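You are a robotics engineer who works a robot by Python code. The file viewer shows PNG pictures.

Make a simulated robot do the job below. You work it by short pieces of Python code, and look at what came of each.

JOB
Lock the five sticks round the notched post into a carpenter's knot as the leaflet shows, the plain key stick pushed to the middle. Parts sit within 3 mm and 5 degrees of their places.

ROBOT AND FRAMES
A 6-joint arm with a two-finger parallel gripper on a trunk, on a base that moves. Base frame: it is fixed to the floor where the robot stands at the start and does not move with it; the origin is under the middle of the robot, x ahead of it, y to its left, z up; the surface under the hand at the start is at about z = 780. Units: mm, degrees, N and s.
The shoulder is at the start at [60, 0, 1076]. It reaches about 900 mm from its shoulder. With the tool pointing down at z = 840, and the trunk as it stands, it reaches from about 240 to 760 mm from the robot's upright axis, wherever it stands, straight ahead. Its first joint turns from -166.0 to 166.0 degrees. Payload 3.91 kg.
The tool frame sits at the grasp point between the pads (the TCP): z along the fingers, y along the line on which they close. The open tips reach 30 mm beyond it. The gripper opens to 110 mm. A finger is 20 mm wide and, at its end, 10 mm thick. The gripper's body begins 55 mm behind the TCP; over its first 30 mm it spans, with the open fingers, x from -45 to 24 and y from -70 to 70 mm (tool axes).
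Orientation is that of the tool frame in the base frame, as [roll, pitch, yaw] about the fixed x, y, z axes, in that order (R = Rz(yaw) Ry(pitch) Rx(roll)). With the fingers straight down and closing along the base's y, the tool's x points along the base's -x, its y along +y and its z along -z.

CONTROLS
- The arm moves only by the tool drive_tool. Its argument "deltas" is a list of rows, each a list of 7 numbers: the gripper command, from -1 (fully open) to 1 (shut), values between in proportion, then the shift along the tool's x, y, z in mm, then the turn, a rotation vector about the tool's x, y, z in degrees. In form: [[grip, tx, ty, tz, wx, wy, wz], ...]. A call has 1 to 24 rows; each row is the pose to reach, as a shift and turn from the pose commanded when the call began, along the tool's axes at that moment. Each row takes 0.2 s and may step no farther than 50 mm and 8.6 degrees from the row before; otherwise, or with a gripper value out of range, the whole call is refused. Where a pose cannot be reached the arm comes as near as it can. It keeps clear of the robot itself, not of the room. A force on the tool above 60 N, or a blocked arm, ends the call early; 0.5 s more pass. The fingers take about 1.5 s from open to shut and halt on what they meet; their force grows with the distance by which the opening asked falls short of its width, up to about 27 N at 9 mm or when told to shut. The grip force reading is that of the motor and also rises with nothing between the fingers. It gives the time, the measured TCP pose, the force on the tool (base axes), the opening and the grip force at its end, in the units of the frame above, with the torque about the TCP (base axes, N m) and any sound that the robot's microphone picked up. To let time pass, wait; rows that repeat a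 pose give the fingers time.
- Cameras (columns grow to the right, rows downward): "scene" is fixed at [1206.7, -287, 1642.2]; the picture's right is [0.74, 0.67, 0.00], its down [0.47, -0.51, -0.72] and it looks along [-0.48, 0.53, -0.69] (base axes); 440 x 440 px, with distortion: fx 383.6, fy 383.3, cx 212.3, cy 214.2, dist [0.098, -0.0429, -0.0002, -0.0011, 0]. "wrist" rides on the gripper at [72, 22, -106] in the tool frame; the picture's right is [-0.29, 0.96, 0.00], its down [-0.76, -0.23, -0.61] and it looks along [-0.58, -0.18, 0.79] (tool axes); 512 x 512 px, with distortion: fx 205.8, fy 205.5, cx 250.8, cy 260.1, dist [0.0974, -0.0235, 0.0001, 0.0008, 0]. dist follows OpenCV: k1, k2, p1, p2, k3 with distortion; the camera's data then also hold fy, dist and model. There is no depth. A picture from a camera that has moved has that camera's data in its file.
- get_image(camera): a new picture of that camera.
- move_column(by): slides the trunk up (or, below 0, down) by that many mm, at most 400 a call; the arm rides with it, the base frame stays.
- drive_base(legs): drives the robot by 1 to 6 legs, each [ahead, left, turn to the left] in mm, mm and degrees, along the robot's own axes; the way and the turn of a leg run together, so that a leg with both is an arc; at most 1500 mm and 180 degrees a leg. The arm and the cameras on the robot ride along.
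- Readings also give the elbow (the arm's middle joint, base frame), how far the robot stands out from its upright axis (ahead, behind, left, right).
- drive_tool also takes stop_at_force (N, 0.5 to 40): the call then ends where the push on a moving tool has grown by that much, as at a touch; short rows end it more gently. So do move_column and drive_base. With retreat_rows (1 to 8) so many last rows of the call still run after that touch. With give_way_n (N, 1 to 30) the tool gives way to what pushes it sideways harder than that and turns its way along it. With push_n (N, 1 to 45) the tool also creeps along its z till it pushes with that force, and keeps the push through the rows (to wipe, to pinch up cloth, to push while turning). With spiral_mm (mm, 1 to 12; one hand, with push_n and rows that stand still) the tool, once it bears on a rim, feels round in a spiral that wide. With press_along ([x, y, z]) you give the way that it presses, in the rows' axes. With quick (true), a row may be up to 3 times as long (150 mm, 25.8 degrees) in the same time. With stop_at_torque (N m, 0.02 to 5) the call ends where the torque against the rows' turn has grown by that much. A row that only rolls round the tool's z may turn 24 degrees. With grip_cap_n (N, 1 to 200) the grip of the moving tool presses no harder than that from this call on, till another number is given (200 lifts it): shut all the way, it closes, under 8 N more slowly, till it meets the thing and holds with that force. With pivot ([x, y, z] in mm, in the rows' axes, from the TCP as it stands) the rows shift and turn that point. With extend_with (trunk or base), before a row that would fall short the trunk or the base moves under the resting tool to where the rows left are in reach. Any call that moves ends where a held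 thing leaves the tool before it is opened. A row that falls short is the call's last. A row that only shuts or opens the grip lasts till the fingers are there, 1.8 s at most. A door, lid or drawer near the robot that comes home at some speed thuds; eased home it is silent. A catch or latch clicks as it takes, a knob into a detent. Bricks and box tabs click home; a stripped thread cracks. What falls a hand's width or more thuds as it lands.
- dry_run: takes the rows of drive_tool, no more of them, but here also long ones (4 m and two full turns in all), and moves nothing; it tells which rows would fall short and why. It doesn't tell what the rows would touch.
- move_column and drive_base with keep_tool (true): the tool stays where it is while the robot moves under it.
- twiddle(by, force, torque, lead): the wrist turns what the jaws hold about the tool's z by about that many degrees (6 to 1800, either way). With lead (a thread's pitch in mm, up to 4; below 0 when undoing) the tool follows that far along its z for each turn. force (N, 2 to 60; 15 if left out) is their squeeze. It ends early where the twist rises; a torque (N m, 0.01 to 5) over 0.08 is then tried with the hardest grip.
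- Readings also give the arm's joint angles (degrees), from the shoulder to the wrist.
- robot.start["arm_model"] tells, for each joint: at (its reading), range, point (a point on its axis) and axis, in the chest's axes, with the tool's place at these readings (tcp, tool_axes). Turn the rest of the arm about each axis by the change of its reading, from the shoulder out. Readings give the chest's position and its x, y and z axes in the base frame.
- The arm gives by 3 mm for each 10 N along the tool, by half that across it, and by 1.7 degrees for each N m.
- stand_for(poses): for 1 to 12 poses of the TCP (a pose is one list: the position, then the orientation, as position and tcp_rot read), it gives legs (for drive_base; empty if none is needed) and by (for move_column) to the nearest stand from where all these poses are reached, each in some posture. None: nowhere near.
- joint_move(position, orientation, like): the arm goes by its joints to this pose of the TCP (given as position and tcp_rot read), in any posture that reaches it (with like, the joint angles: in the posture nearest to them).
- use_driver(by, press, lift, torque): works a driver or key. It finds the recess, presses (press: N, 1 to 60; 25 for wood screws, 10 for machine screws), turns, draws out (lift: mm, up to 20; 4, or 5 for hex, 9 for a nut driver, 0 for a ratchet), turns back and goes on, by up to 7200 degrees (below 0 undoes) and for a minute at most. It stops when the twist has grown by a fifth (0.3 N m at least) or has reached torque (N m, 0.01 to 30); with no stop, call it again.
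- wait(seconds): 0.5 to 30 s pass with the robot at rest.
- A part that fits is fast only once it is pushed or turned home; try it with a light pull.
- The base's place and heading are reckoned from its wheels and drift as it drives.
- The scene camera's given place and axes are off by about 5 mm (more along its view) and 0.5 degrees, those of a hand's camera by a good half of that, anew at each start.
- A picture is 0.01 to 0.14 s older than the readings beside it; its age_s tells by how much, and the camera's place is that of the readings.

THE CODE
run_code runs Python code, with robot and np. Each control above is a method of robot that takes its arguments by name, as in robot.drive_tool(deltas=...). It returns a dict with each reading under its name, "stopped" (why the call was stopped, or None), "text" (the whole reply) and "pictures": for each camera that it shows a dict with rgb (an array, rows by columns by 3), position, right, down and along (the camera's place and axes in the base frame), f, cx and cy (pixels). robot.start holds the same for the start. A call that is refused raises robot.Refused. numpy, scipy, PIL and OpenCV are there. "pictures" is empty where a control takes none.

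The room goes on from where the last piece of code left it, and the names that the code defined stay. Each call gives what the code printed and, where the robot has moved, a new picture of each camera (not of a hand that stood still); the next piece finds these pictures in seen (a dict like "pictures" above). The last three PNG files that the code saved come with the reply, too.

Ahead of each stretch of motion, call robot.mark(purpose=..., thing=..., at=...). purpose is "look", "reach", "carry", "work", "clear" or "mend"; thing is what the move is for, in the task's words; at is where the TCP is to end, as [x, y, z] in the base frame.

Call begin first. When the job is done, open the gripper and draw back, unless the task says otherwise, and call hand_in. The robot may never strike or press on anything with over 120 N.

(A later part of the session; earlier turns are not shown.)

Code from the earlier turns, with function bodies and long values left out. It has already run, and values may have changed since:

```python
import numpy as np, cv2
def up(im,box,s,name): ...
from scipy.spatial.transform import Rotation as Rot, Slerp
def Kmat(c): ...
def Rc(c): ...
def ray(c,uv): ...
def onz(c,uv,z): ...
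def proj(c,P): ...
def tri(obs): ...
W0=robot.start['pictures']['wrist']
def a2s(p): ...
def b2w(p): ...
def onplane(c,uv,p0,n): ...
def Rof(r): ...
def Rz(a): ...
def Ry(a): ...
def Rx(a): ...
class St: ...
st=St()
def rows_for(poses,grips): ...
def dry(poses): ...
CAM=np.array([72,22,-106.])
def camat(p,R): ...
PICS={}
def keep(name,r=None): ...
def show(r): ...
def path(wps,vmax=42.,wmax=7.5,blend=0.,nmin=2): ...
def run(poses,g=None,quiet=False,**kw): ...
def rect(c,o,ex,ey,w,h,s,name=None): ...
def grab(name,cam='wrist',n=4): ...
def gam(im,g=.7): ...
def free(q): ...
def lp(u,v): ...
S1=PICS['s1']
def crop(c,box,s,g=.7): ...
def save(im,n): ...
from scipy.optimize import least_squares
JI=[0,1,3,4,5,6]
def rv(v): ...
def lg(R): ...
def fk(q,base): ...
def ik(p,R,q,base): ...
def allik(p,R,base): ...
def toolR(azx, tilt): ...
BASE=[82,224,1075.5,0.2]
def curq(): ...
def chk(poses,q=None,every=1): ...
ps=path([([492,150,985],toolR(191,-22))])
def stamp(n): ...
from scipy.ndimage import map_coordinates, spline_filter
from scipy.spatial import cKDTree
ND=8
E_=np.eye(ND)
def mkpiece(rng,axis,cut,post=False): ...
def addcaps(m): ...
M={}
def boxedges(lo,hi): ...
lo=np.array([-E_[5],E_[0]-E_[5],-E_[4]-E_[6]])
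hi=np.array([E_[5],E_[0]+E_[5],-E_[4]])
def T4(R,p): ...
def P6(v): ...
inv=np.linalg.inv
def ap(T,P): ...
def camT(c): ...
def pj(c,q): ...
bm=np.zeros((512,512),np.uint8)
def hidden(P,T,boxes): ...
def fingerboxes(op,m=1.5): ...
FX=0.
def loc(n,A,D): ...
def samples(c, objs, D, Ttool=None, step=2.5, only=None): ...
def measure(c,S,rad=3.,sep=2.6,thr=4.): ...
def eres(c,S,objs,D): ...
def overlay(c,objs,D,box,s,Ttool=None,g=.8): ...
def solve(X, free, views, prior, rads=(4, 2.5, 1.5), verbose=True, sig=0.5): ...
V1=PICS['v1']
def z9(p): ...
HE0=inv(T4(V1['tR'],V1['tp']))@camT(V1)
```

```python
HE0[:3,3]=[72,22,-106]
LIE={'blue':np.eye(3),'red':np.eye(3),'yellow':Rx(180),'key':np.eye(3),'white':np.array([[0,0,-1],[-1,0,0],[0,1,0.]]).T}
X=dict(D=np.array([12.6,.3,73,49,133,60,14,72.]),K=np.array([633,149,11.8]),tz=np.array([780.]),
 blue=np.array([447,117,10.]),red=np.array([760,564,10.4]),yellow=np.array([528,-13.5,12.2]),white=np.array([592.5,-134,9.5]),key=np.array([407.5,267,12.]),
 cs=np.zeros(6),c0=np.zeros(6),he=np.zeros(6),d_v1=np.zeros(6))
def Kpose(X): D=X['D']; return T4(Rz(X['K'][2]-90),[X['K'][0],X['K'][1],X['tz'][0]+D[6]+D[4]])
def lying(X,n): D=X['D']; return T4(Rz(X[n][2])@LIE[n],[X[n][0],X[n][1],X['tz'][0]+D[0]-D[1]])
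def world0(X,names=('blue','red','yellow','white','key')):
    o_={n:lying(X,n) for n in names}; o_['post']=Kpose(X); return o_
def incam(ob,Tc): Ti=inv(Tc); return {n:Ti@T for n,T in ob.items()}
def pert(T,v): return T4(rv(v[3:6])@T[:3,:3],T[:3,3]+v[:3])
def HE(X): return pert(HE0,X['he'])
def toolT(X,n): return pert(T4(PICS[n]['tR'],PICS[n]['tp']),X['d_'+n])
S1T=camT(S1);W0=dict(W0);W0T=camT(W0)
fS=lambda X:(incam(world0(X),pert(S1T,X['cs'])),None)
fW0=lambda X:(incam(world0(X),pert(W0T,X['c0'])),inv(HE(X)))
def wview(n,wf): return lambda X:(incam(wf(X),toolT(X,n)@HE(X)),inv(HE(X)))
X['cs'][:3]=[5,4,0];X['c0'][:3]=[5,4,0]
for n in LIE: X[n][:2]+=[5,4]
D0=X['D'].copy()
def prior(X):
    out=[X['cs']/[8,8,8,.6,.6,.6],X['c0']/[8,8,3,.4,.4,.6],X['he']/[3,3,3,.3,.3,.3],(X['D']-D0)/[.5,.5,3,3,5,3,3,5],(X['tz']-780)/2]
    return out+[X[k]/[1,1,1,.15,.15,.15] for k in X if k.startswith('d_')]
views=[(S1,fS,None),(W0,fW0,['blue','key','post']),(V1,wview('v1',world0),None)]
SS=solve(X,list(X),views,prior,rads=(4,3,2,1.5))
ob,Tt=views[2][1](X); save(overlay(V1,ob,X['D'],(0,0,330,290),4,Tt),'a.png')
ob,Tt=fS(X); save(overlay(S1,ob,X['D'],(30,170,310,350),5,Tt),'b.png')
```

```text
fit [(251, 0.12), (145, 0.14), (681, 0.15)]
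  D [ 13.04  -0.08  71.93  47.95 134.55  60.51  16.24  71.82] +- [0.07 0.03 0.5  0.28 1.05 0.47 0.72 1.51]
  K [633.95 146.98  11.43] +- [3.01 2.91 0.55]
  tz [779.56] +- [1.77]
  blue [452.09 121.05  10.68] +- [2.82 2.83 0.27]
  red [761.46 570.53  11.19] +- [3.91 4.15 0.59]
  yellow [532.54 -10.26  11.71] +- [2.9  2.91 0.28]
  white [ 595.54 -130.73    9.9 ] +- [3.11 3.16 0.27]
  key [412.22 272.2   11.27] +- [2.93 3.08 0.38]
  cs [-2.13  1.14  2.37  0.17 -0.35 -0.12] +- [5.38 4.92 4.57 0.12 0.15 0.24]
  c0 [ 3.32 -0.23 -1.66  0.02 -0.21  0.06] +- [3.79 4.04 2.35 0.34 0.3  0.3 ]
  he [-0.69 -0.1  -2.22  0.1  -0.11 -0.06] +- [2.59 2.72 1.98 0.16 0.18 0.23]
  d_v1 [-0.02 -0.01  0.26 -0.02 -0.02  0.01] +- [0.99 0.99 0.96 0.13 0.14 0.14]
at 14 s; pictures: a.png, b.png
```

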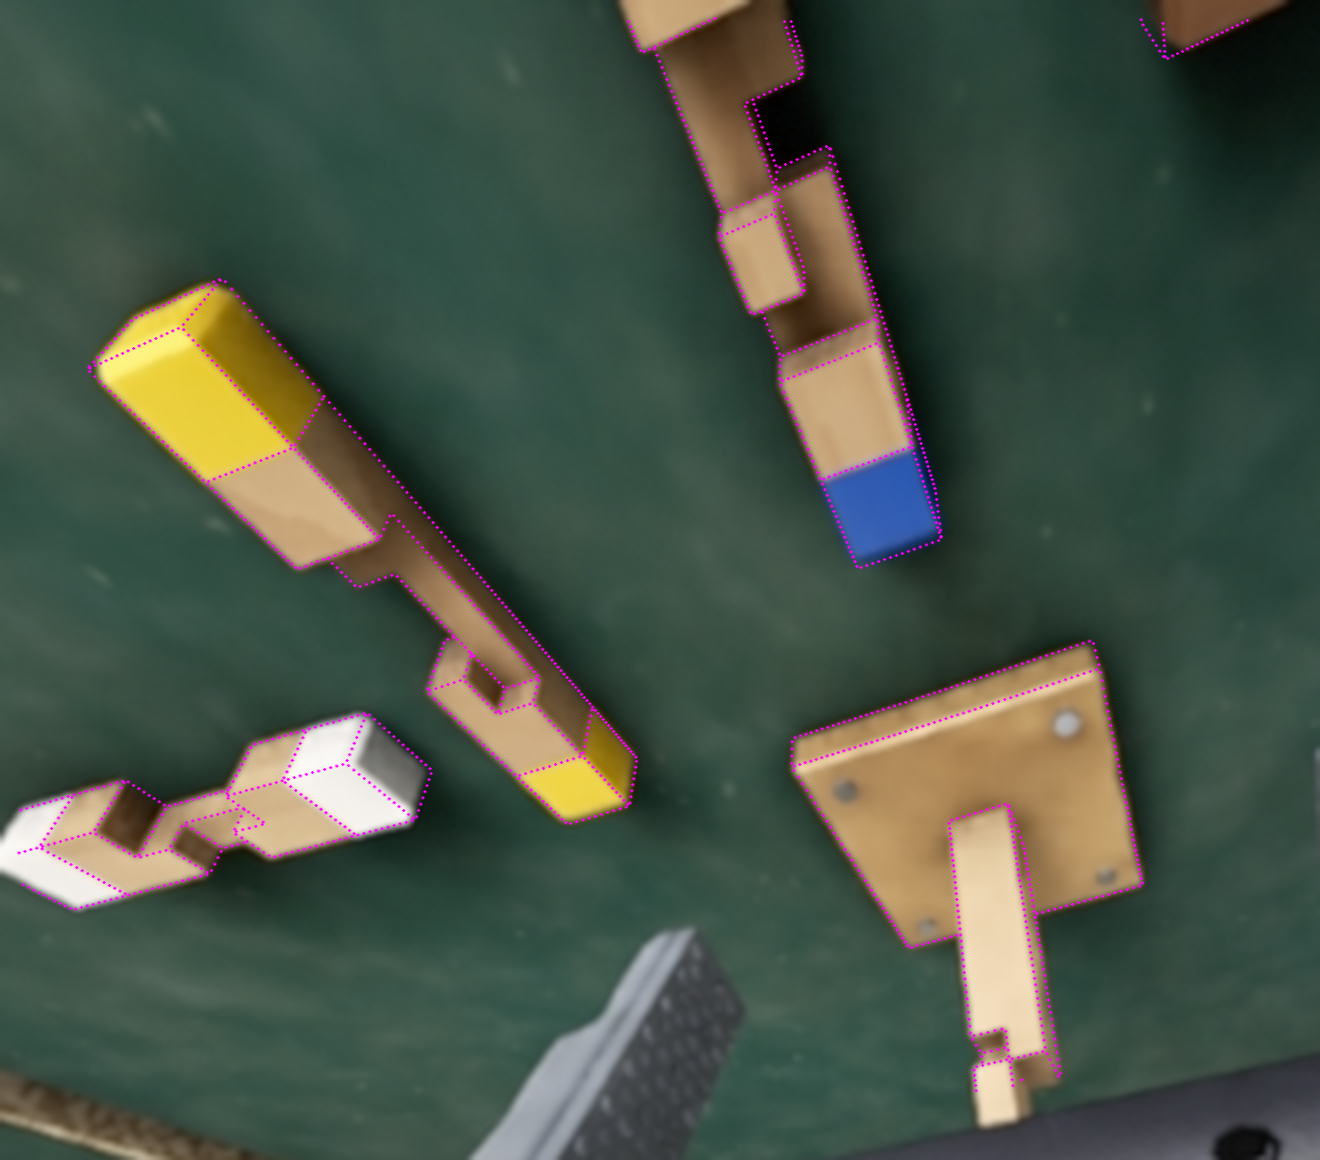

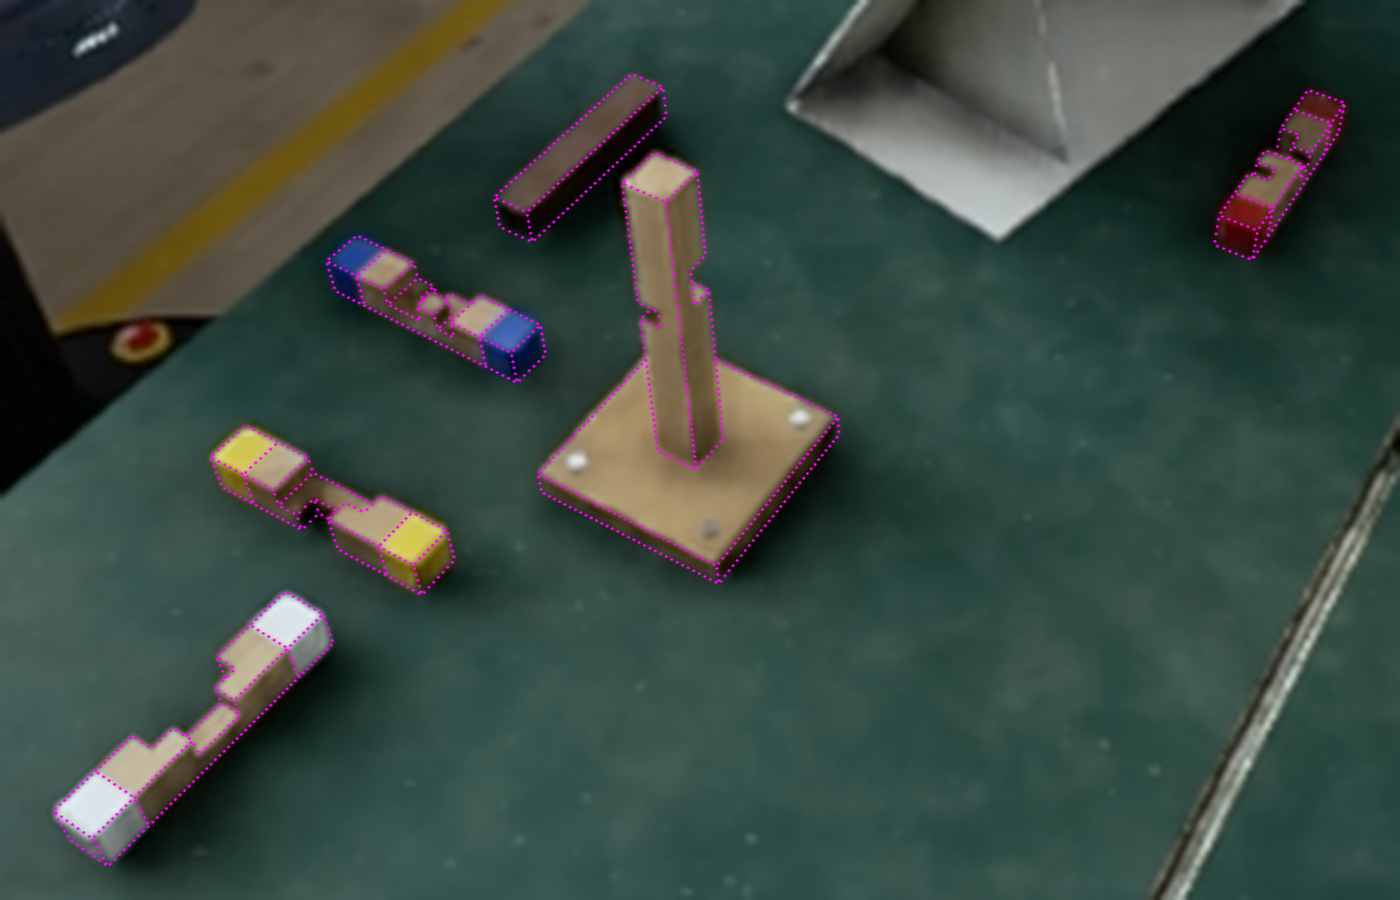

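```python
def gop(o_): return 1-2*o_/110.
def snap(n,scene=False):
    grab(n); stamp(n); X['d_'+n]=np.zeros(6)
    if scene: grab(n+'s','scene',6)
Tb=lying(X,'blue'); R=toolR(X['blue'][2]+180,10)
tip=ap(Tb,[54,0,-13+5.5]); pg=tip-30*R[:,2]
print(pg)
robot.mark(purpose='reach',thing='blue stick',at=pg.tolist())
ps=path([(pg+[0,0,38],R)]); chk(ps)
r=run(ps,g=gop(56)); snap('v2')
```

```text
[510.27 132.02 814.72]
0 [494. 148. 971.] [ 17.  19. 117.  18.  28. -43.] 
1 [498. 144. 944.] [ 16.  25. 114.  10.  31. -35.] 
2 [502. 141. 916.] [ 14.  32. 110.   4.  34. -28.] 
3 [505. 137. 889.] [ 13.  38. 105.  -1.  38. -23.] 
4 [509. 134. 864.] [ 12.  44. 101.  -4.  42. -20.] 
5 [510. 132. 853.] [ 12.  47.  98.  -6.  44. -18.] 
{'stopped': None, 't': 15.3, 'position': [509.9, 133.7, 855.1], 'tcp_rot': [-180.0, -10.2, -169.1], 'contact_force': [0.2, 0.3, 0.4], 'ft_torque': [0.01, -0.01, 0.0], 'opening': 55.4, 'grip_force': 0.1, 'joint angles': [12.2, 46.5, 0.0, 98.3, -5.4, 44.7, -18.6], 'trunk travel left (down, up)': [-516.0, 74.0]}
  > joints allow a turn about the tool's z of: [190.0, -150.0]
err [-0.37  1.68  2.38] [-0.04  0.2   0.22]
at 15 s; pictures: scene, wrist
```

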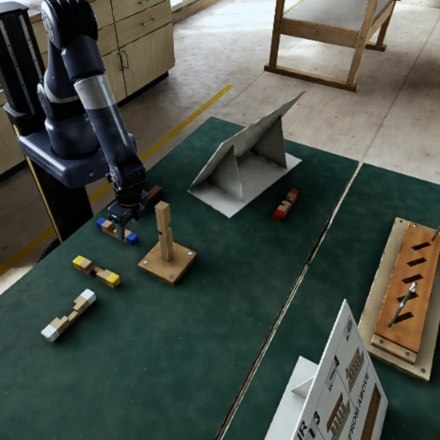

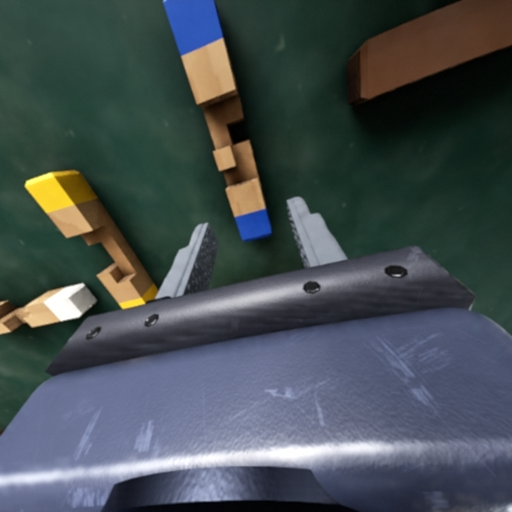

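```python
for n,m in M.items():
    for k in('edges','boxes'):
        A=m[k]
        if A.shape[-1]>8: continue
        A=np.concatenate([A,np.zeros(A.shape[:-1]+(3,))],-1)
        for a in range(3):
            if a==m['axis']: continue
            B=A[:,:,a]; cc=B[...,1].copy(); mid=np.abs(B[...,0]-m['cen'][a])<.1
            B[...,1]=0; B[...,8]=cc*mid; B[...,10 if n=='key' else 9]=cc*~mid
        m[k]=A
D0=np.array([13,.3,72,48,134,60,16,72,.3,0,.5]); X['D']=D0.copy()
def prior(X):
    out=[X['cs']/[8,8,8,.6,.6,.6],X['c0']/[8,8,3,.4,.4,.6],X['he']/[3,3,3,.3,.3,.3],(X['D']-D0)/[.5,.5,3,3,5,3,3,5,.5,.5,1],(X['tz']-780)/2]
    return out+[X[k]/[1,1,1,.15,.15,.15] for k in X if k.startswith('d_')]
views=[(S1,fS,None),(W0,fW0,['blue','key','post']),(V1,wview('v1',world0),None),(PICS['v2'],wview('v2',world0),None)]
def setgam(c,g): c['sp']=[spline_filter(255*(np.asarray(c['rgb'][...,k],float)/255)**g) for k in range(3)]
for g in(1.,2.2):
    for v in views: setgam(v[0],g)
    SS=solve(X,list(X),views,prior,rads=(4,2,1.5),verbose=['D','he','K','blue','d_v1','d_v2','tz'])
ob,Tt=views[3][1](X); save(overlay(PICS['v2'],ob,X['D'],(150,0,400,300),4,Tt),'a.png')
save(crop(PICS['v2'],(180,80,290,250),7),'b.png')
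save(crop(PICS['v2'],(150,185,360,305),7),'c.png')
```

```text
fit [(250, 0.12), (145, 0.14), (664, 0.15), (532, 0.11)]
  D [ 12.99  -0.01  71.83  48.02 133.57  60.31  16.69  71.98  -0.01  -0.08  -0.04] +- [0.07 0.06 0.41 0.25 1.04 0.48 0.76 1.49 0.07 0.05 0.07]
  K [636.41 148.68  11.4 ] +- [2.37 2.8  0.56]
  tz [781.34] +- [1.52]
  blue [454.67 122.59  10.72] +- [1.98 2.74 0.21]
  he [-3.29 -0.28 -1.32  0.03 -0.28 -0.18] +- [1.96 2.71 1.46 0.11 0.14 0.2 ]
  d_v1 [-0.84  0.86  0.71 -0.08 -0.06 -0.05] +- [0.81 0.71 0.88 0.12 0.11 0.11]
  d_v2 [ 0.75 -0.91 -0.87  0.1   0.01  0.04] +- [0.8  0.71 0.87 0.12 0.11 0.11]
fit [(207, 0.14), (85, 0.09), (571, 0.08), (429, 0.06)]
  D [ 12.93   0.23  71.37  47.77 133.89  59.64  15.08  71.85   0.27   0.21   0.24] +- [0.08 0.06 0.44 0.27 1.12 0.53 0.95 1.64 0.07 0.05 0.14]
  K [636.11 148.56  11.41] +- [2.42 2.82 0.59]
  tz [781.17] +- [1.53]
  blue [454.59 122.56  10.79] +- [2.   2.76 0.22]
  he [-3.57 -0.51 -0.33 -0.   -0.18 -0.16] +- [1.97 2.72 1.54 0.12 0.15 0.21]
  d_v1 [-0.93  0.66  0.6  -0.04 -0.04 -0.03] +- [0.81 0.72 0.88 0.12 0.11 0.11]
  d_v2 [ 0.9  -0.73 -0.97  0.06  0.02  0.03] +- [0.81 0.72 0.87 0.12 0.11 0.11]
at 15 s; pictures: a.png, b.png, c.png
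```

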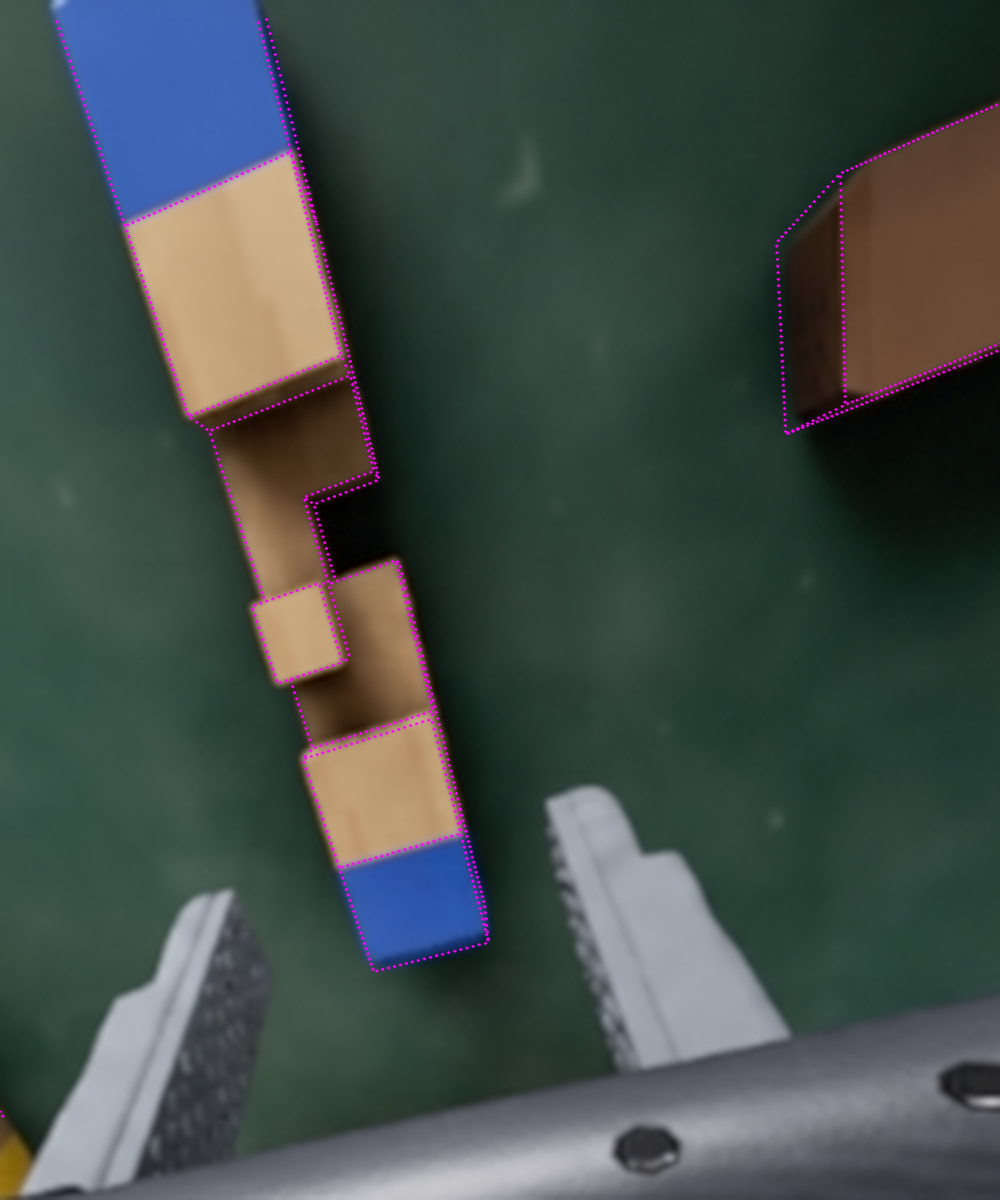

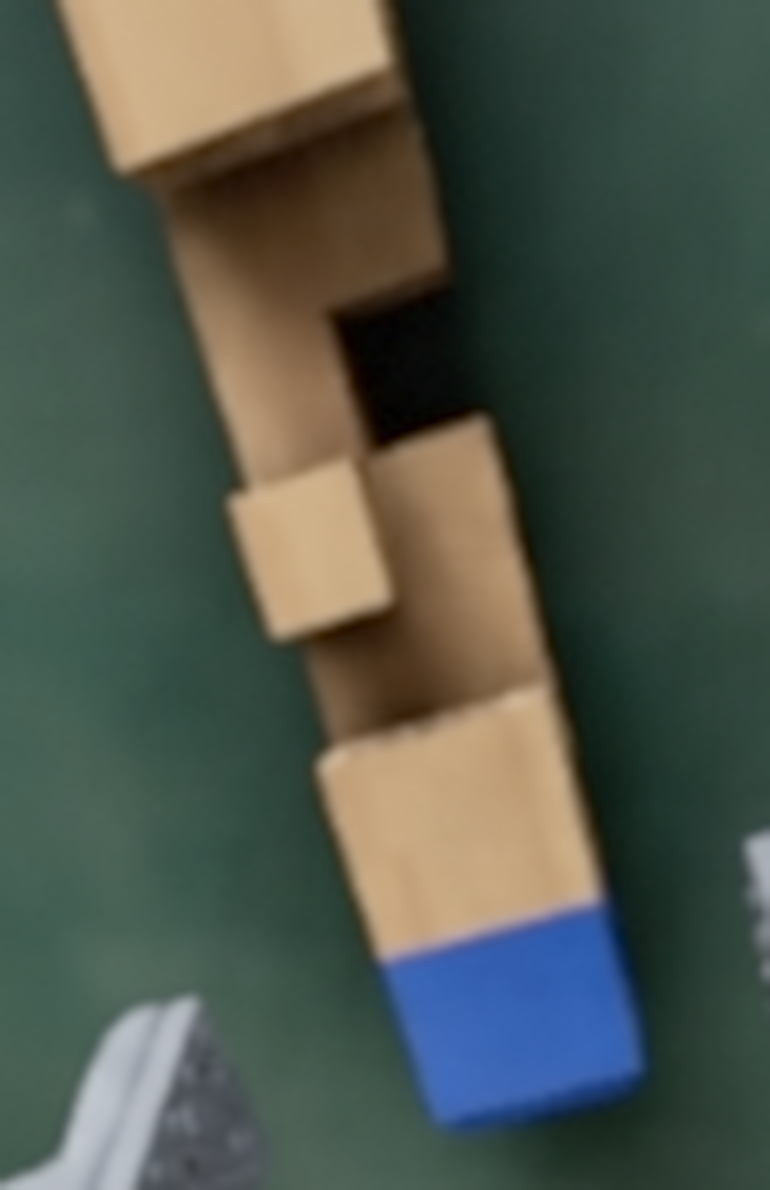

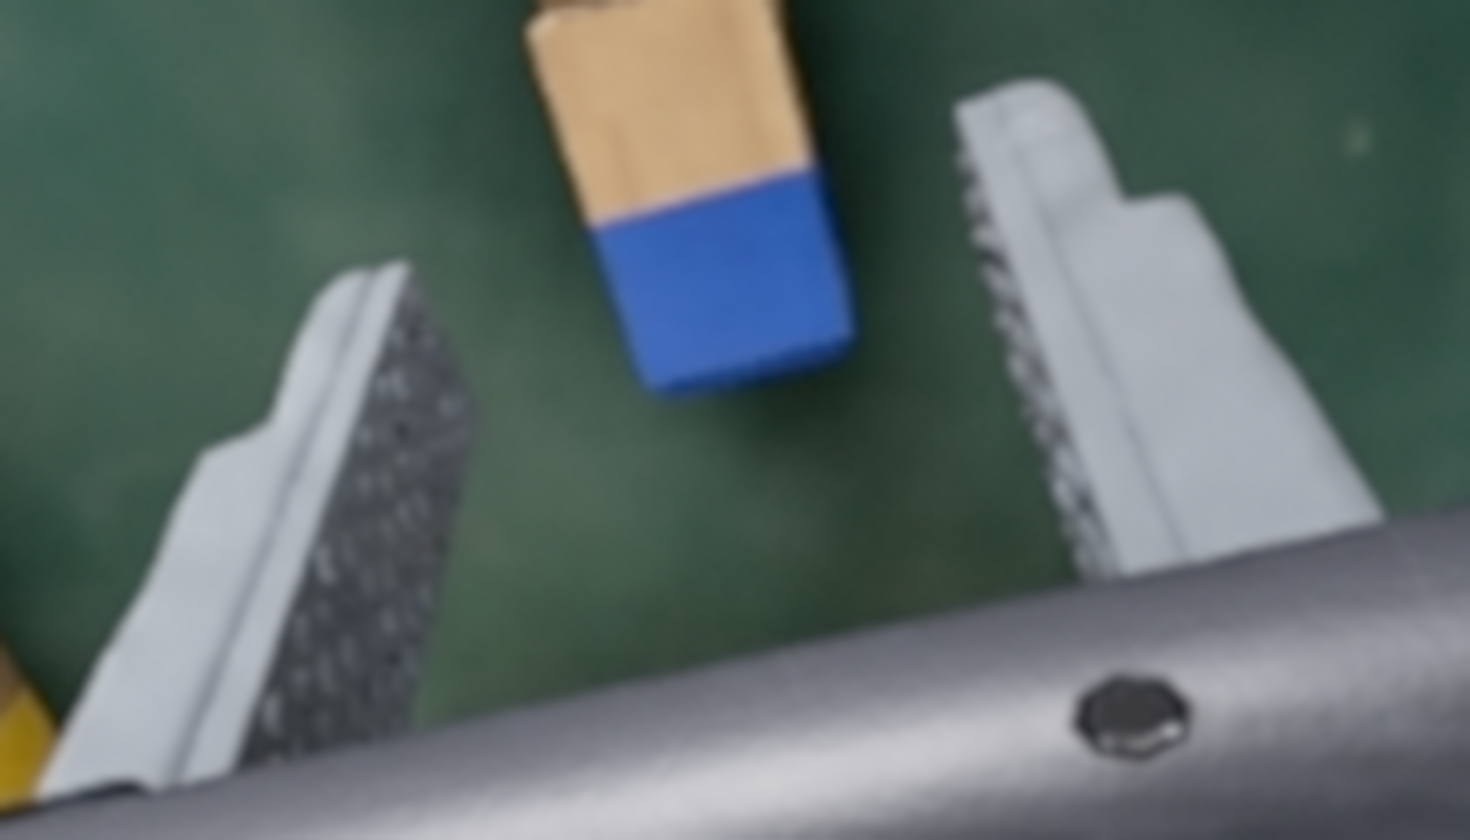

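```python
def camfrom(T,c=V1):
    c=dict(c);c['position']=T[:3,3];c['right'],c['down'],c['along']=T[:3,0],T[:3,1],T[:3,2];return c
CT=camfrom(HE(X))
def z7(p): return [(p[0]+.5)/7-.5+150,(p[1]+.5)/7-.5+185]
print(CT['position'])
print(onz(CT,[z7(p) for p in[(407,262),(956,105),(477,405)]],30))
print(onplane(CT,[z7(p) for p in[(407,262),(956,105),(238,760),(1122,575),(205,455),(1190,198),(270,422),(1122,203),(1383,518),(35,797)]],[10,0,0],np.array([1.,0,0])))
save(np.hstack([crop(V1,(150,220,200,270),14),crop(V1,(315,175,365,225),14)]),'a.png')
```

```text
[  68.43   21.49 -106.33]
[[ 10.29 -28.37  30.  ]
 [ 10.33  29.28  30.  ]
 [ -8.1  -28.19  30.  ]]
[[ 10.   -28.62  30.68]
 [ 10.    29.33  30.78]
 [ 10.   -28.05 -40.01]
 [ 10.    29.21 -41.08]
 [ 10.   -42.97   1.24]
 [ 10.    43.68   0.55]
 [ 10.   -37.4    4.21]
 [ 10.    38.95   2.72]
 [ 10.    43.43 -41.01]
 [ 10.   -43.08 -39.07]]
at 15 s; pictures: a.png
```

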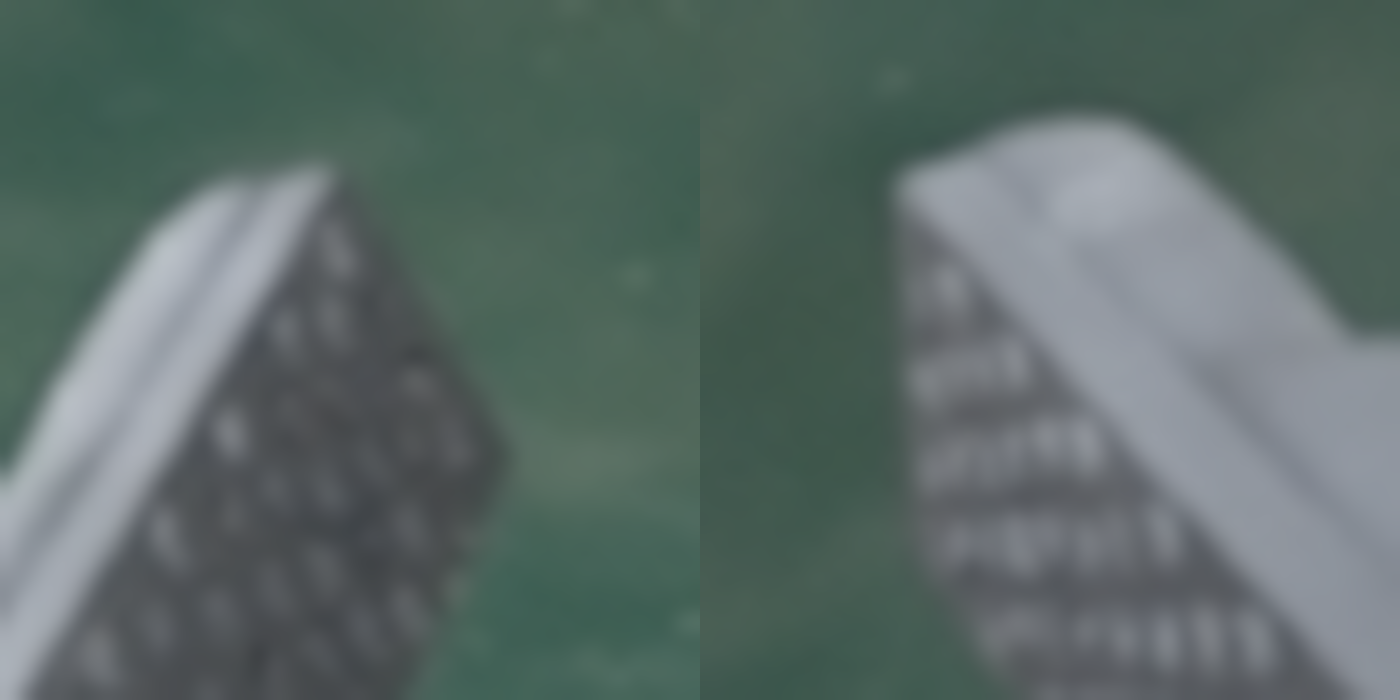

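```python
FOBS=[(55.4,1,-1,z7((407,262))),(55.4,1,1,z7((956,105))),(55.4,-1,-1,z7((477,405))),(110.3,1,-1,(173.6,231.5)),(110.3,-1,-1,(186.3,252.4)),(110.3,1,1,(328.5,187.5)),(110.3,-1,1,(330.2,215.3))]
X['fg']=np.array([9.7,30,.5])
def fres(X):
    w,z,e=X['fg']; P=np.array([[sx*w,sy*(op/2+e),z] for op,sx,sy,_ in FOBS])
    return (pj(V1,ap(inv(HE(X)),P))-np.array([f[3] for f in FOBS]))/.5
def prior(X):
    out=[X['cs']/[8,8,8,.6,.6,.6],X['c0']/[8,8,3,.4,.4,.6],X['he']/[3,3,3,.3,.3,.3],(X['D']-D0)/[.02,.5,3,.1,5,3,3,5,.5,.5,1],(X['tz']-780)/2,fres(X),(X['fg']-[10,30,0])/[.5,1,1]]
    return out+[X[k]/[1,1,1,.15,.15,.15] for k in X if k.startswith('d_')]
SS=solve(X,list(X),views,prior,rads=(2,1.5)); print(fres(X))
Tt=toolT(X,'v2'); print(inv(lying(X,'blue'))@Tt, ap(inv(lying(X,'blue'))@Tt,[0,0,30]))
for n in('v1','v2'):
    rr=PICS[n]['r']; p,R,_,_=fk(np.array(rr['joint angles'])[JI],[0,0,0,0]); A=np.array(rr['chest axes']).T
    print(n,'fk',A@p+rr['chest position'],'cmd',PICS[n]['cp'],'read',PICS[n]['tp'],'fromcam',PICS[n]['position']-PICS[n]['tR']@CAM,'fit',toolT(X,n)[:3,3], lg(A@R@PICS[n]['cR'].T),lg(toolT(X,n)[:3,:3]@PICS[n]['cR'].T),rr['chest position'],rr['chest axes'])
```

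```text
fit [(207, 0.13), (84, 0.09), (570, 0.09), (430, 0.06)]
  D [ 13.     0.22  71.7   47.99 134.51  59.9   15.14  71.89   0.27   0.22   0.24] +- [0.02 0.05 0.24 0.08 0.89 0.46 0.92 1.62 0.07 0.04 0.13]
  K [637.2  148.53  11.48] +- [1.19 0.82 0.59]
  tz [780.48] +- [1.13]
  blue [455.04 122.01  10.91] +- [0.91 0.75 0.17]
  red [764.39 573.58  12.12] +- [2.1  2.17 1.44]
  yellow [535.97  -8.83  11.87] +- [1.02 0.8  0.2 ]
  white [ 599.27 -129.39   10.03] +- [1.25 1.   0.19]
  key [414.7  272.66  11.51] +- [1.09 1.12 0.54]
  cs [ 0.94  1.55  2.18  0.28 -0.37 -0.09] +- [3.39 3.67 3.4  0.15 0.18 0.19]
  c0 [ 5.43  1.18  0.97 -0.02 -0.19  0.2 ] +- [3.2  3.38 2.6  0.35 0.33 0.29]
  he [-3.8  -1.03 -0.61  0.01 -0.18 -0.3 ] +- [0.64 0.43 1.07 0.11 0.15 0.14]
  d_v1 [-1.04  0.71  0.73  0.01 -0.03 -0.03] +- [0.77 0.71 0.71 0.1  0.11 0.11]
  d_v2 [ 0.94 -0.75 -1.    0.06  0.01  0.02] +- [0.77 0.71 0.74 0.12 0.11 0.11]
  fg [ 9.84 29.9   1.11] +- [0.16 0.88 0.35]
[[ 0.11  0.  ]
 [-0.12  0.63]
 [ 0.8   2.74]
 [-0.16 -0.52]
 [-0.25 -1.02]
 [ 0.02 -0.25]
 [-0.4  -1.47]]
[[-0.98 -0.   -0.18 56.87]
 [-0.    1.    0.    0.18]
 [ 0.18  0.   -0.98 60.84]
 [ 0.    0.    0.    1.  ]] [51.55  0.21 31.32]
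v1 fk [493.82 148.2  986.99] cmd [492. 150. 985.] read [493.6 148.4 986.6] fromcam [491.81 150.08 986.84] fit [492.56 149.11 987.33] [-0.07 -0.08  0.17] [-0.1   0.05  0.23] [83.0, 224.4, 1075.9] [[1.0, 0.0047, -0.0003], [-0.0047, 1.0, -0.0003], [0.0003, 0.0003, 1.0]]
v2 fk [511.12 132.54 853.8 ] cmd [510.27 132.02 852.72] read [509.9 133.7 855.1] fromcam [510.41 132.15 854.83] fit [510.84 132.95 854.1 ] [0.12 0.16 0.13] [0.02 0.21 0.24] [83.1, 224.7, 1075.3] [[1.0, 0.0047, -0.0009], [-0.0047, 1.0, -0.0002], [0.0009, 0.0002, 1.0]]
at 15 s; pictures: none, as the robot has not moved
```

```python
def bestpose(n):
    c=PICS[n]; rr=c['r']; p,R,_,_=fk(np.array(rr['joint angles'])[JI],[0,0,0,0]); A=np.array(rr['chest axes']).T
    c['tp']=np.mean([A@p+rr['chest position'],rr['position'],c['position']-Rof(rr)@CAM],axis=0)
    c['tR']=Rot.from_matrix([A@R,Rof(rr)]).mean().as_matrix()
for n in('v1','v2'): bestpose(n); X['d_'+n]=np.zeros(6)
def snap(n,scene=False):
    grab(n); stamp(n); bestpose(n); setgam(PICS[n],2.2); X['d_'+n]=np.zeros(6)
    if scene: grab(n+'s','scene',6); setgam(PICS[n+'s'],2.2)
Tb=lying(X,'blue')
p=st.p+[0,0,-38.3]+3*Tb[:3,0]
ps=path([(p,st.R)],vmax=22)
r=run(ps+[ps[-1]],g=[st.g]*len(ps)+[1]); snap('v3')
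```

```text
{'stopped': None, 't': 17.2, 'position': [512.4, 133.7, 816.3], 'tcp_rot': [-180.0, -10.2, -169.1], 'contact_force': [-0.9, 1.1, 2.0], 'ft_torque': [0.03, -0.01, -0.04], 'opening': 25.0, 'grip_force': 27.2, 'joint angles': [12.0, 52.2, 0.0, 97.2, -5.8, 40.2, -17.7], 'trunk travel left (down, up)': [-516.0, 74.0]}
  > joints allow a turn about the tool's z of: [190.0, -150.0]
err [-0.82  1.11  1.88] [-0.04  0.2   0.22]
at 17 s; pictures: scene, wrist
```

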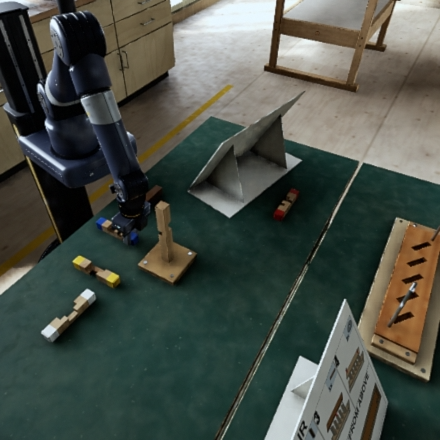

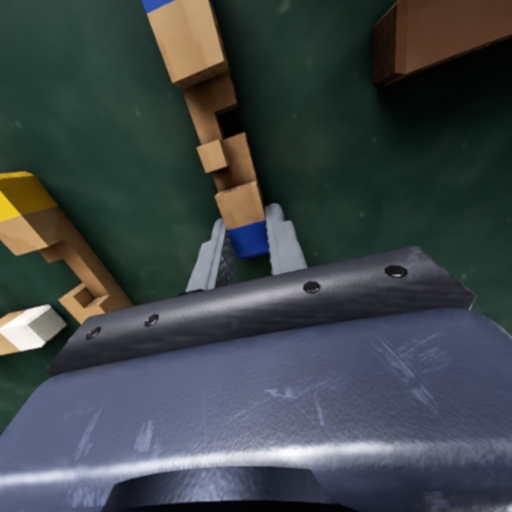

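```python
G0={}
G0['blue']=inv(toolT(X,'v3'))@lying(X,'blue'); X['g_blue']=np.zeros(6)
def held(X,n,key=None): return G0[n]@P6(X[key or 'g_'+n])
def hview(n,wf,h,key=None):
    def f(X):
        Hi=inv(HE(X)); ob=incam(wf(X),toolT(X,n)@HE(X)); ob[h]=Hi@held(X,h,key); return ob,Hi
    return f
w1=lambda X:world0(X,('red','yellow','white','key'))
def prior(X):
    out=[X['cs']/[8,8,8,.6,.6,.6],X['c0']/[8,8,3,.4,.4,.6],X['he']/[3,3,3,.3,.3,.3],(X['D']-D0)/[.02,.5,3,.1,5,3,3,5,.5,.5,1],(X['tz']-780)/2,fres(X)*.7,(X['fg']-[10,30,0])/[.5,1,1]]
    return out+[X[k]/[.7,.7,.7,.1,.1,.1] for k in X if k.startswith('d_')]+[X[k]/[3,3,3,2,2,2] for k in X if k[:2] in('g_','k_')]
views.append((PICS['v3'],hview('v3',w1,'blue'),None))
SS=solve(X,list(X),views,prior,rads=(3,1.5),verbose=['D','he','K','g_blue','d_v1','d_v2','d_v3','tz'])
print(held(X,'blue'))
def seat(X,n,off=(0,0,0)): return Kpose(X)@T4(np.eye(3),M[n]['cen']*X['D'][0]+np.array(off))
def toolfor(n,off,key=None): T=seat(X,n,off)@inv(held(X,n,key)); return T[:3,3],T[:3,:3]
def preview(pR,wf,h=None,op=25,name='a.png',key=None):
    Tt=T4(pR[1],pR[0]); ob=incam(wf(X),Tt@HE(X)); Hi=inv(HE(X))
    if h: ob[h]=Hi@held(X,h,key)
    c=dict(V1); c['rgb']=np.full((512,512,3),255.)*bm[...,None]; c['open']=op
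    return overlay(c,ob,X['D'],(56,0,456,330),1.5,Hi)
save(np.hstack([preview(toolfor('blue',(0,y,0)),w1,'blue') for y in(-70,-40,-17)]),'a.png')
ps=path([(st.p+[0,0,45],st.R),toolfor('blue',(0,-70,0))],blend=1); chk(ps,every=2)
```

```text
fit [(207, 0.14), (86, 0.1), (568, 0.09), (430, 0.06), (449, 0.06)]
  D [ 13.     0.21  71.68  47.99 134.46  59.87  15.16  71.96   0.24   0.21   0.24] +- [0.02 0.03 0.2  0.07 0.91 0.46 0.95 1.62 0.05 0.03 0.11]
  K [637.33 148.22  11.44] +- [0.97 0.58 0.58]
  tz [780.34] +- [0.97]
  he [-4.07 -0.93 -0.54  0.04 -0.11 -0.26] +- [0.63 0.38 0.92 0.08 0.12 0.15]
  d_v1 [-0.5   0.1   0.43 -0.    0.01 -0.03] +- [0.53 0.44 0.5  0.08 0.08 0.07]
  d_v2 [ 0.39  0.01 -0.46  0.02  0.    0.01] +- [0.44 0.42 0.45 0.08 0.07 0.06]
  d_v3 [ 0.06 -0.13 -0.08  0.01 -0.01  0.02] +- [0.45 0.44 0.48 0.08 0.08 0.06]
  g_blue [-0.01  0.79  0.12 -0.08  0.16  0.14] +- [0.45 0.29 0.97 0.32 0.24 0.17]
[[-0.98  0.    0.17 54.01]
 [ 0.    1.    0.   -0.11]
 [-0.17  0.   -0.98 33.02]
 [ 0.    0.    0.    1.  ]]
0 [513. 133. 834.] [ 12.  50.  98.  -6.  42. -18.] 
2 [520. 127. 868.] [ 13.  46.  96.  -3.  48. -12.] 
4 [531. 118. 881.] [15. 45. 93. -0. 52. -2.] 
6 [542. 109. 894.] [17. 45. 90.  2. 55.  9.] 
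8 [552. 100. 906.] [19. 44. 88.  5. 57. 20.] 
10 [563.  91. 919.] [20. 44. 86.  7. 58. 31.] 
12 [573.  82. 932.] [22. 43. 84.  9. 60. 43.] 
14 [580.  77. 940.] [22. 43. 83. 10. 60. 51.]
at 17 s; pictures: a.png
```

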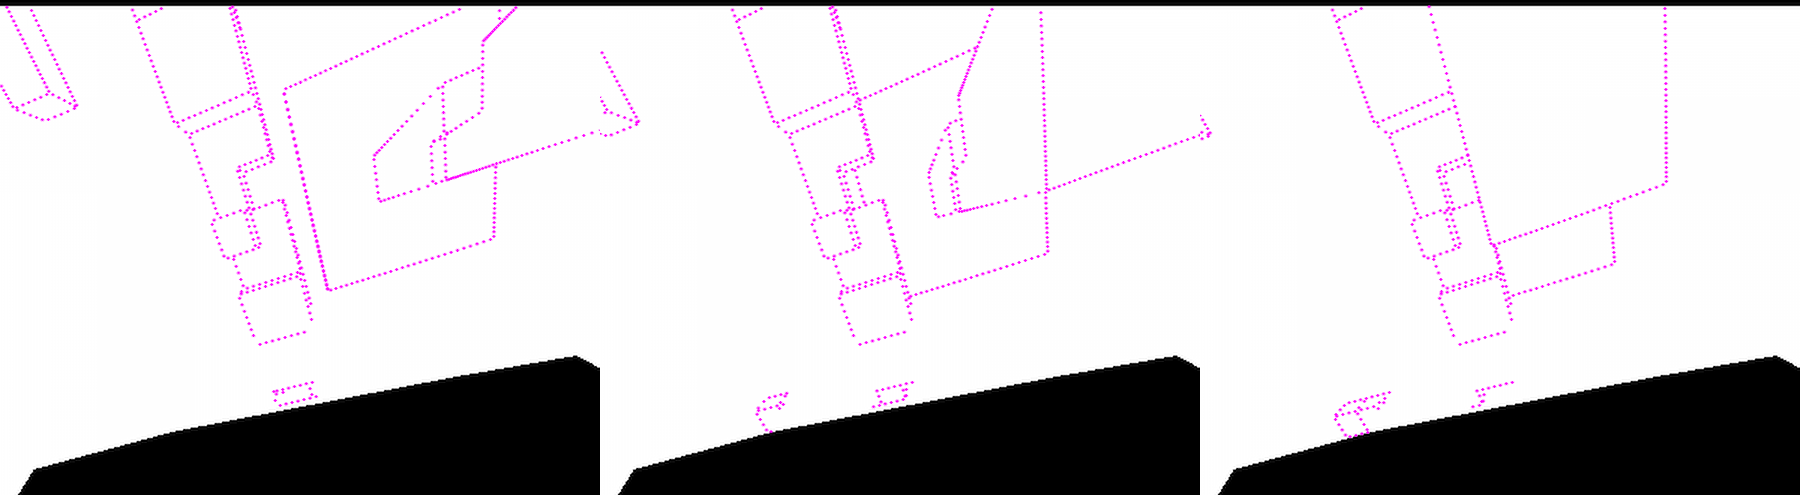

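```python
def boxpts(lo,hi,s=8):
    ax=[np.linspace(a,b,max(2,int((b-a)/s)+1)) for a,b in zip(lo,hi)]
    P=np.stack(np.meshgrid(*ax,indexing='ij'),-1).reshape(-1,3)
    return P[((P==np.array(lo))|(P==np.array(hi))).any(1)]
BODY={'body':np.vstack([boxpts([-45,-70,-85],[24,70,-55]),boxpts([-48,-70,-135],[36,70,-85])]),'wrist':boxpts([-48,-48,-255],[48,48,-135]),'cam':boxpts([50,0,-135],[92,44,-92])}
def bdist(P,B):
    d=np.maximum(B[None,:,0]-P[:,None],P[:,None]-B[None,:,1])
    return (np.linalg.norm(np.maximum(d,0),axis=2)+np.minimum(d.max(2),0)).min()
LEAF=T4(np.array([[0,1,0],[.509,0,.861],[.861,0,-.509]]).T,[467,405,781])
def clear(poses,world,op,h=None,key=None,thr=25):
    parts=dict(BODY); hh=op/2
    parts['fing']=np.vstack([boxpts([-10,a,z0],[10,b,z1],3) for a,b,z0,z1 in[(hh,hh+11,0,30),(-hh-11,-hh,0,30),(hh,hh+16,-55,2),(-hh-16,-hh,-55,2)]])
    if h:
        B=loc(h,M[h]['boxes'],X['D']); parts['held']=ap(held(X,h,key),boxpts(B[:,0].min(0),B[:,1].max(0),5))
    obs={n:(inv(T),loc(n,M[n]['boxes'],X['D'])) for n,T in world.items()}
    obs['leaf']=(inv(LEAF),np.array([[[0,0,-3],[420,303,3.]]]));obs['table']=(np.eye(4),np.array([[[300,-900,700],[1500,900,X['tz'][0]]]]))
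    obs['chest']=(np.eye(4),np.array([[[-100,30,825],[270,420,915.]],[[60,140,900],[230,310,1160]]]))
    out={}
    for i,(p,R) in enumerate(poses):
        T=T4(R,p)
        for a,P in parts.items():
            for n,(Ti,B) in obs.items():
                d=bdist(ap(Ti@T,P),B)
                if d<out.get((a,n),(thr,))[0]: out[(a,n)]=(round(float(d),1),i)
    print('near',out)
pf,Rf=toolfor('blue',(0,-75,0))
ps=path([(st.p+[-4,-4,45],st.R),([520,72,920],toolR(122,10)),(pf,Rf)],blend=1.2); chk(ps,every=3); clear(ps,w1(X),25,'blue',thr=40)
```

```text
0 [511. 131. 834.] [ 12.  50.  98.  -6.  42. -18.] 
3 [512. 115. 874.] [16. 44. 97. -2. 49. -8.] 
6 [515.  97. 893.] [20. 43. 95.  2. 52.  7.] 
9 [518.  80. 912.] [23. 41. 93.  5. 55. 22.] 
12 [551.  74. 931.] [24. 41. 88.  9. 58. 41.] 
14 [575.  76. 940.] [23. 42. 84. 10. 60. 51.] 
near {('fing', 'table'): (22.4, 0), ('held', 'table'): (17.7, 0), ('body', 'post'): (31.2, 13)}
at 17 s; pictures: none, as the robot has not moved
```

```python
robot.mark(purpose='carry',thing='blue stick',at=toolfor('blue',(0,0,0))[0].tolist())
r=run(ps); snap('v4',True)
X['g_blue2']=X['g_blue'].copy()
views.append((PICS['v4'],hview('v4',w1,'blue','g_blue2'),None))
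SS=solve(X,list(X),views,prior,rads=(5,3,1.5),verbose=['D','he','K','g_blue','g_blue2','d_v1','d_v2','d_v3','d_v4','tz'])
def rel(X,f,n):
    ob,_=f(X); T=inv(ob['post'])@ob[n]; return T[:3,3]-M[n]['cen']*X['D'][0],lg(T[:3,:3])
print(rel(X,views[-1][1],'blue'))
ob,Tt=views[-1][1](X); save(overlay(views[-1][0],ob,X['D'],(130,0,430,270),4.5,Tt),'a.png')
```

```text
{'stopped': None, 't': 20.7, 'position': [576.5, 76.4, 941.4], 'tcp_rot': [179.8, -10.3, 101.3], 'contact_force': [-0.1, -0.6, -0.4], 'ft_torque': [-0.03, 0.0, 0.02], 'opening': 25.0, 'grip_force': 27.2, 'joint angles': [23.0, 42.3, 0.0, 83.9, 10.0, 59.7, 50.5], 'trunk travel left (down, up)': [-516.0, 74.0]}
  > joints allow a turn about the tool's z of: [120.0, -220.0]
err [1.21 0.86 1.33] [0.27 0.02 0.08]
fit [(208, 0.13), (107, 0.11), (568, 0.09), (429, 0.06), (482, 0.06), (618, 0.09)]
  D [ 13.     0.21  71.64  47.98 132.36  59.67  16.71  72.27   0.21   0.2    0.26] +- [0.02 0.03 0.2  0.07 0.76 0.27 0.83 1.52 0.04 0.02 0.09]
  K [637.34 148.41  11.28] +- [0.54 0.49 0.27]
  tz [780.25] +- [0.88]
  he [-3.87 -1.04 -0.56  0.03 -0.19 -0.3 ] +- [0.47 0.31 0.84 0.07 0.08 0.14]
  d_v1 [-0.5   0.13  0.22 -0.02  0.02 -0.03] +- [0.51 0.4  0.45 0.07 0.08 0.06]
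  d_v2 [ 0.45  0.01 -0.57  0.    0.01  0.01] +- [0.39 0.38 0.41 0.07 0.07 0.06]
  d_v3 [ 0.16 -0.15 -0.2  -0.   -0.    0.02] +- [0.39 0.4  0.44 0.08 0.07 0.06]
  g_blue [-0.01  0.73  0.14 -0.06  0.11  0.17] +- [0.36 0.25 0.86 0.27 0.23 0.16]
  d_v4 [-0.16  0.    0.46 -0.03 -0.04  0.  ] +- [0.52 0.47 0.44 0.08 0.08 0.07]
  g_blue2 [ 0.01  0.73  0.13 -0.1   0.15  0.14] +- [0.36 0.25 0.86 0.19 0.22 0.15]
(array([ -0.41, -74.29,   2.07]), array([0.09, 0.2 , 0.23]))
at 21 s; pictures: scene, wrist, a.png
```

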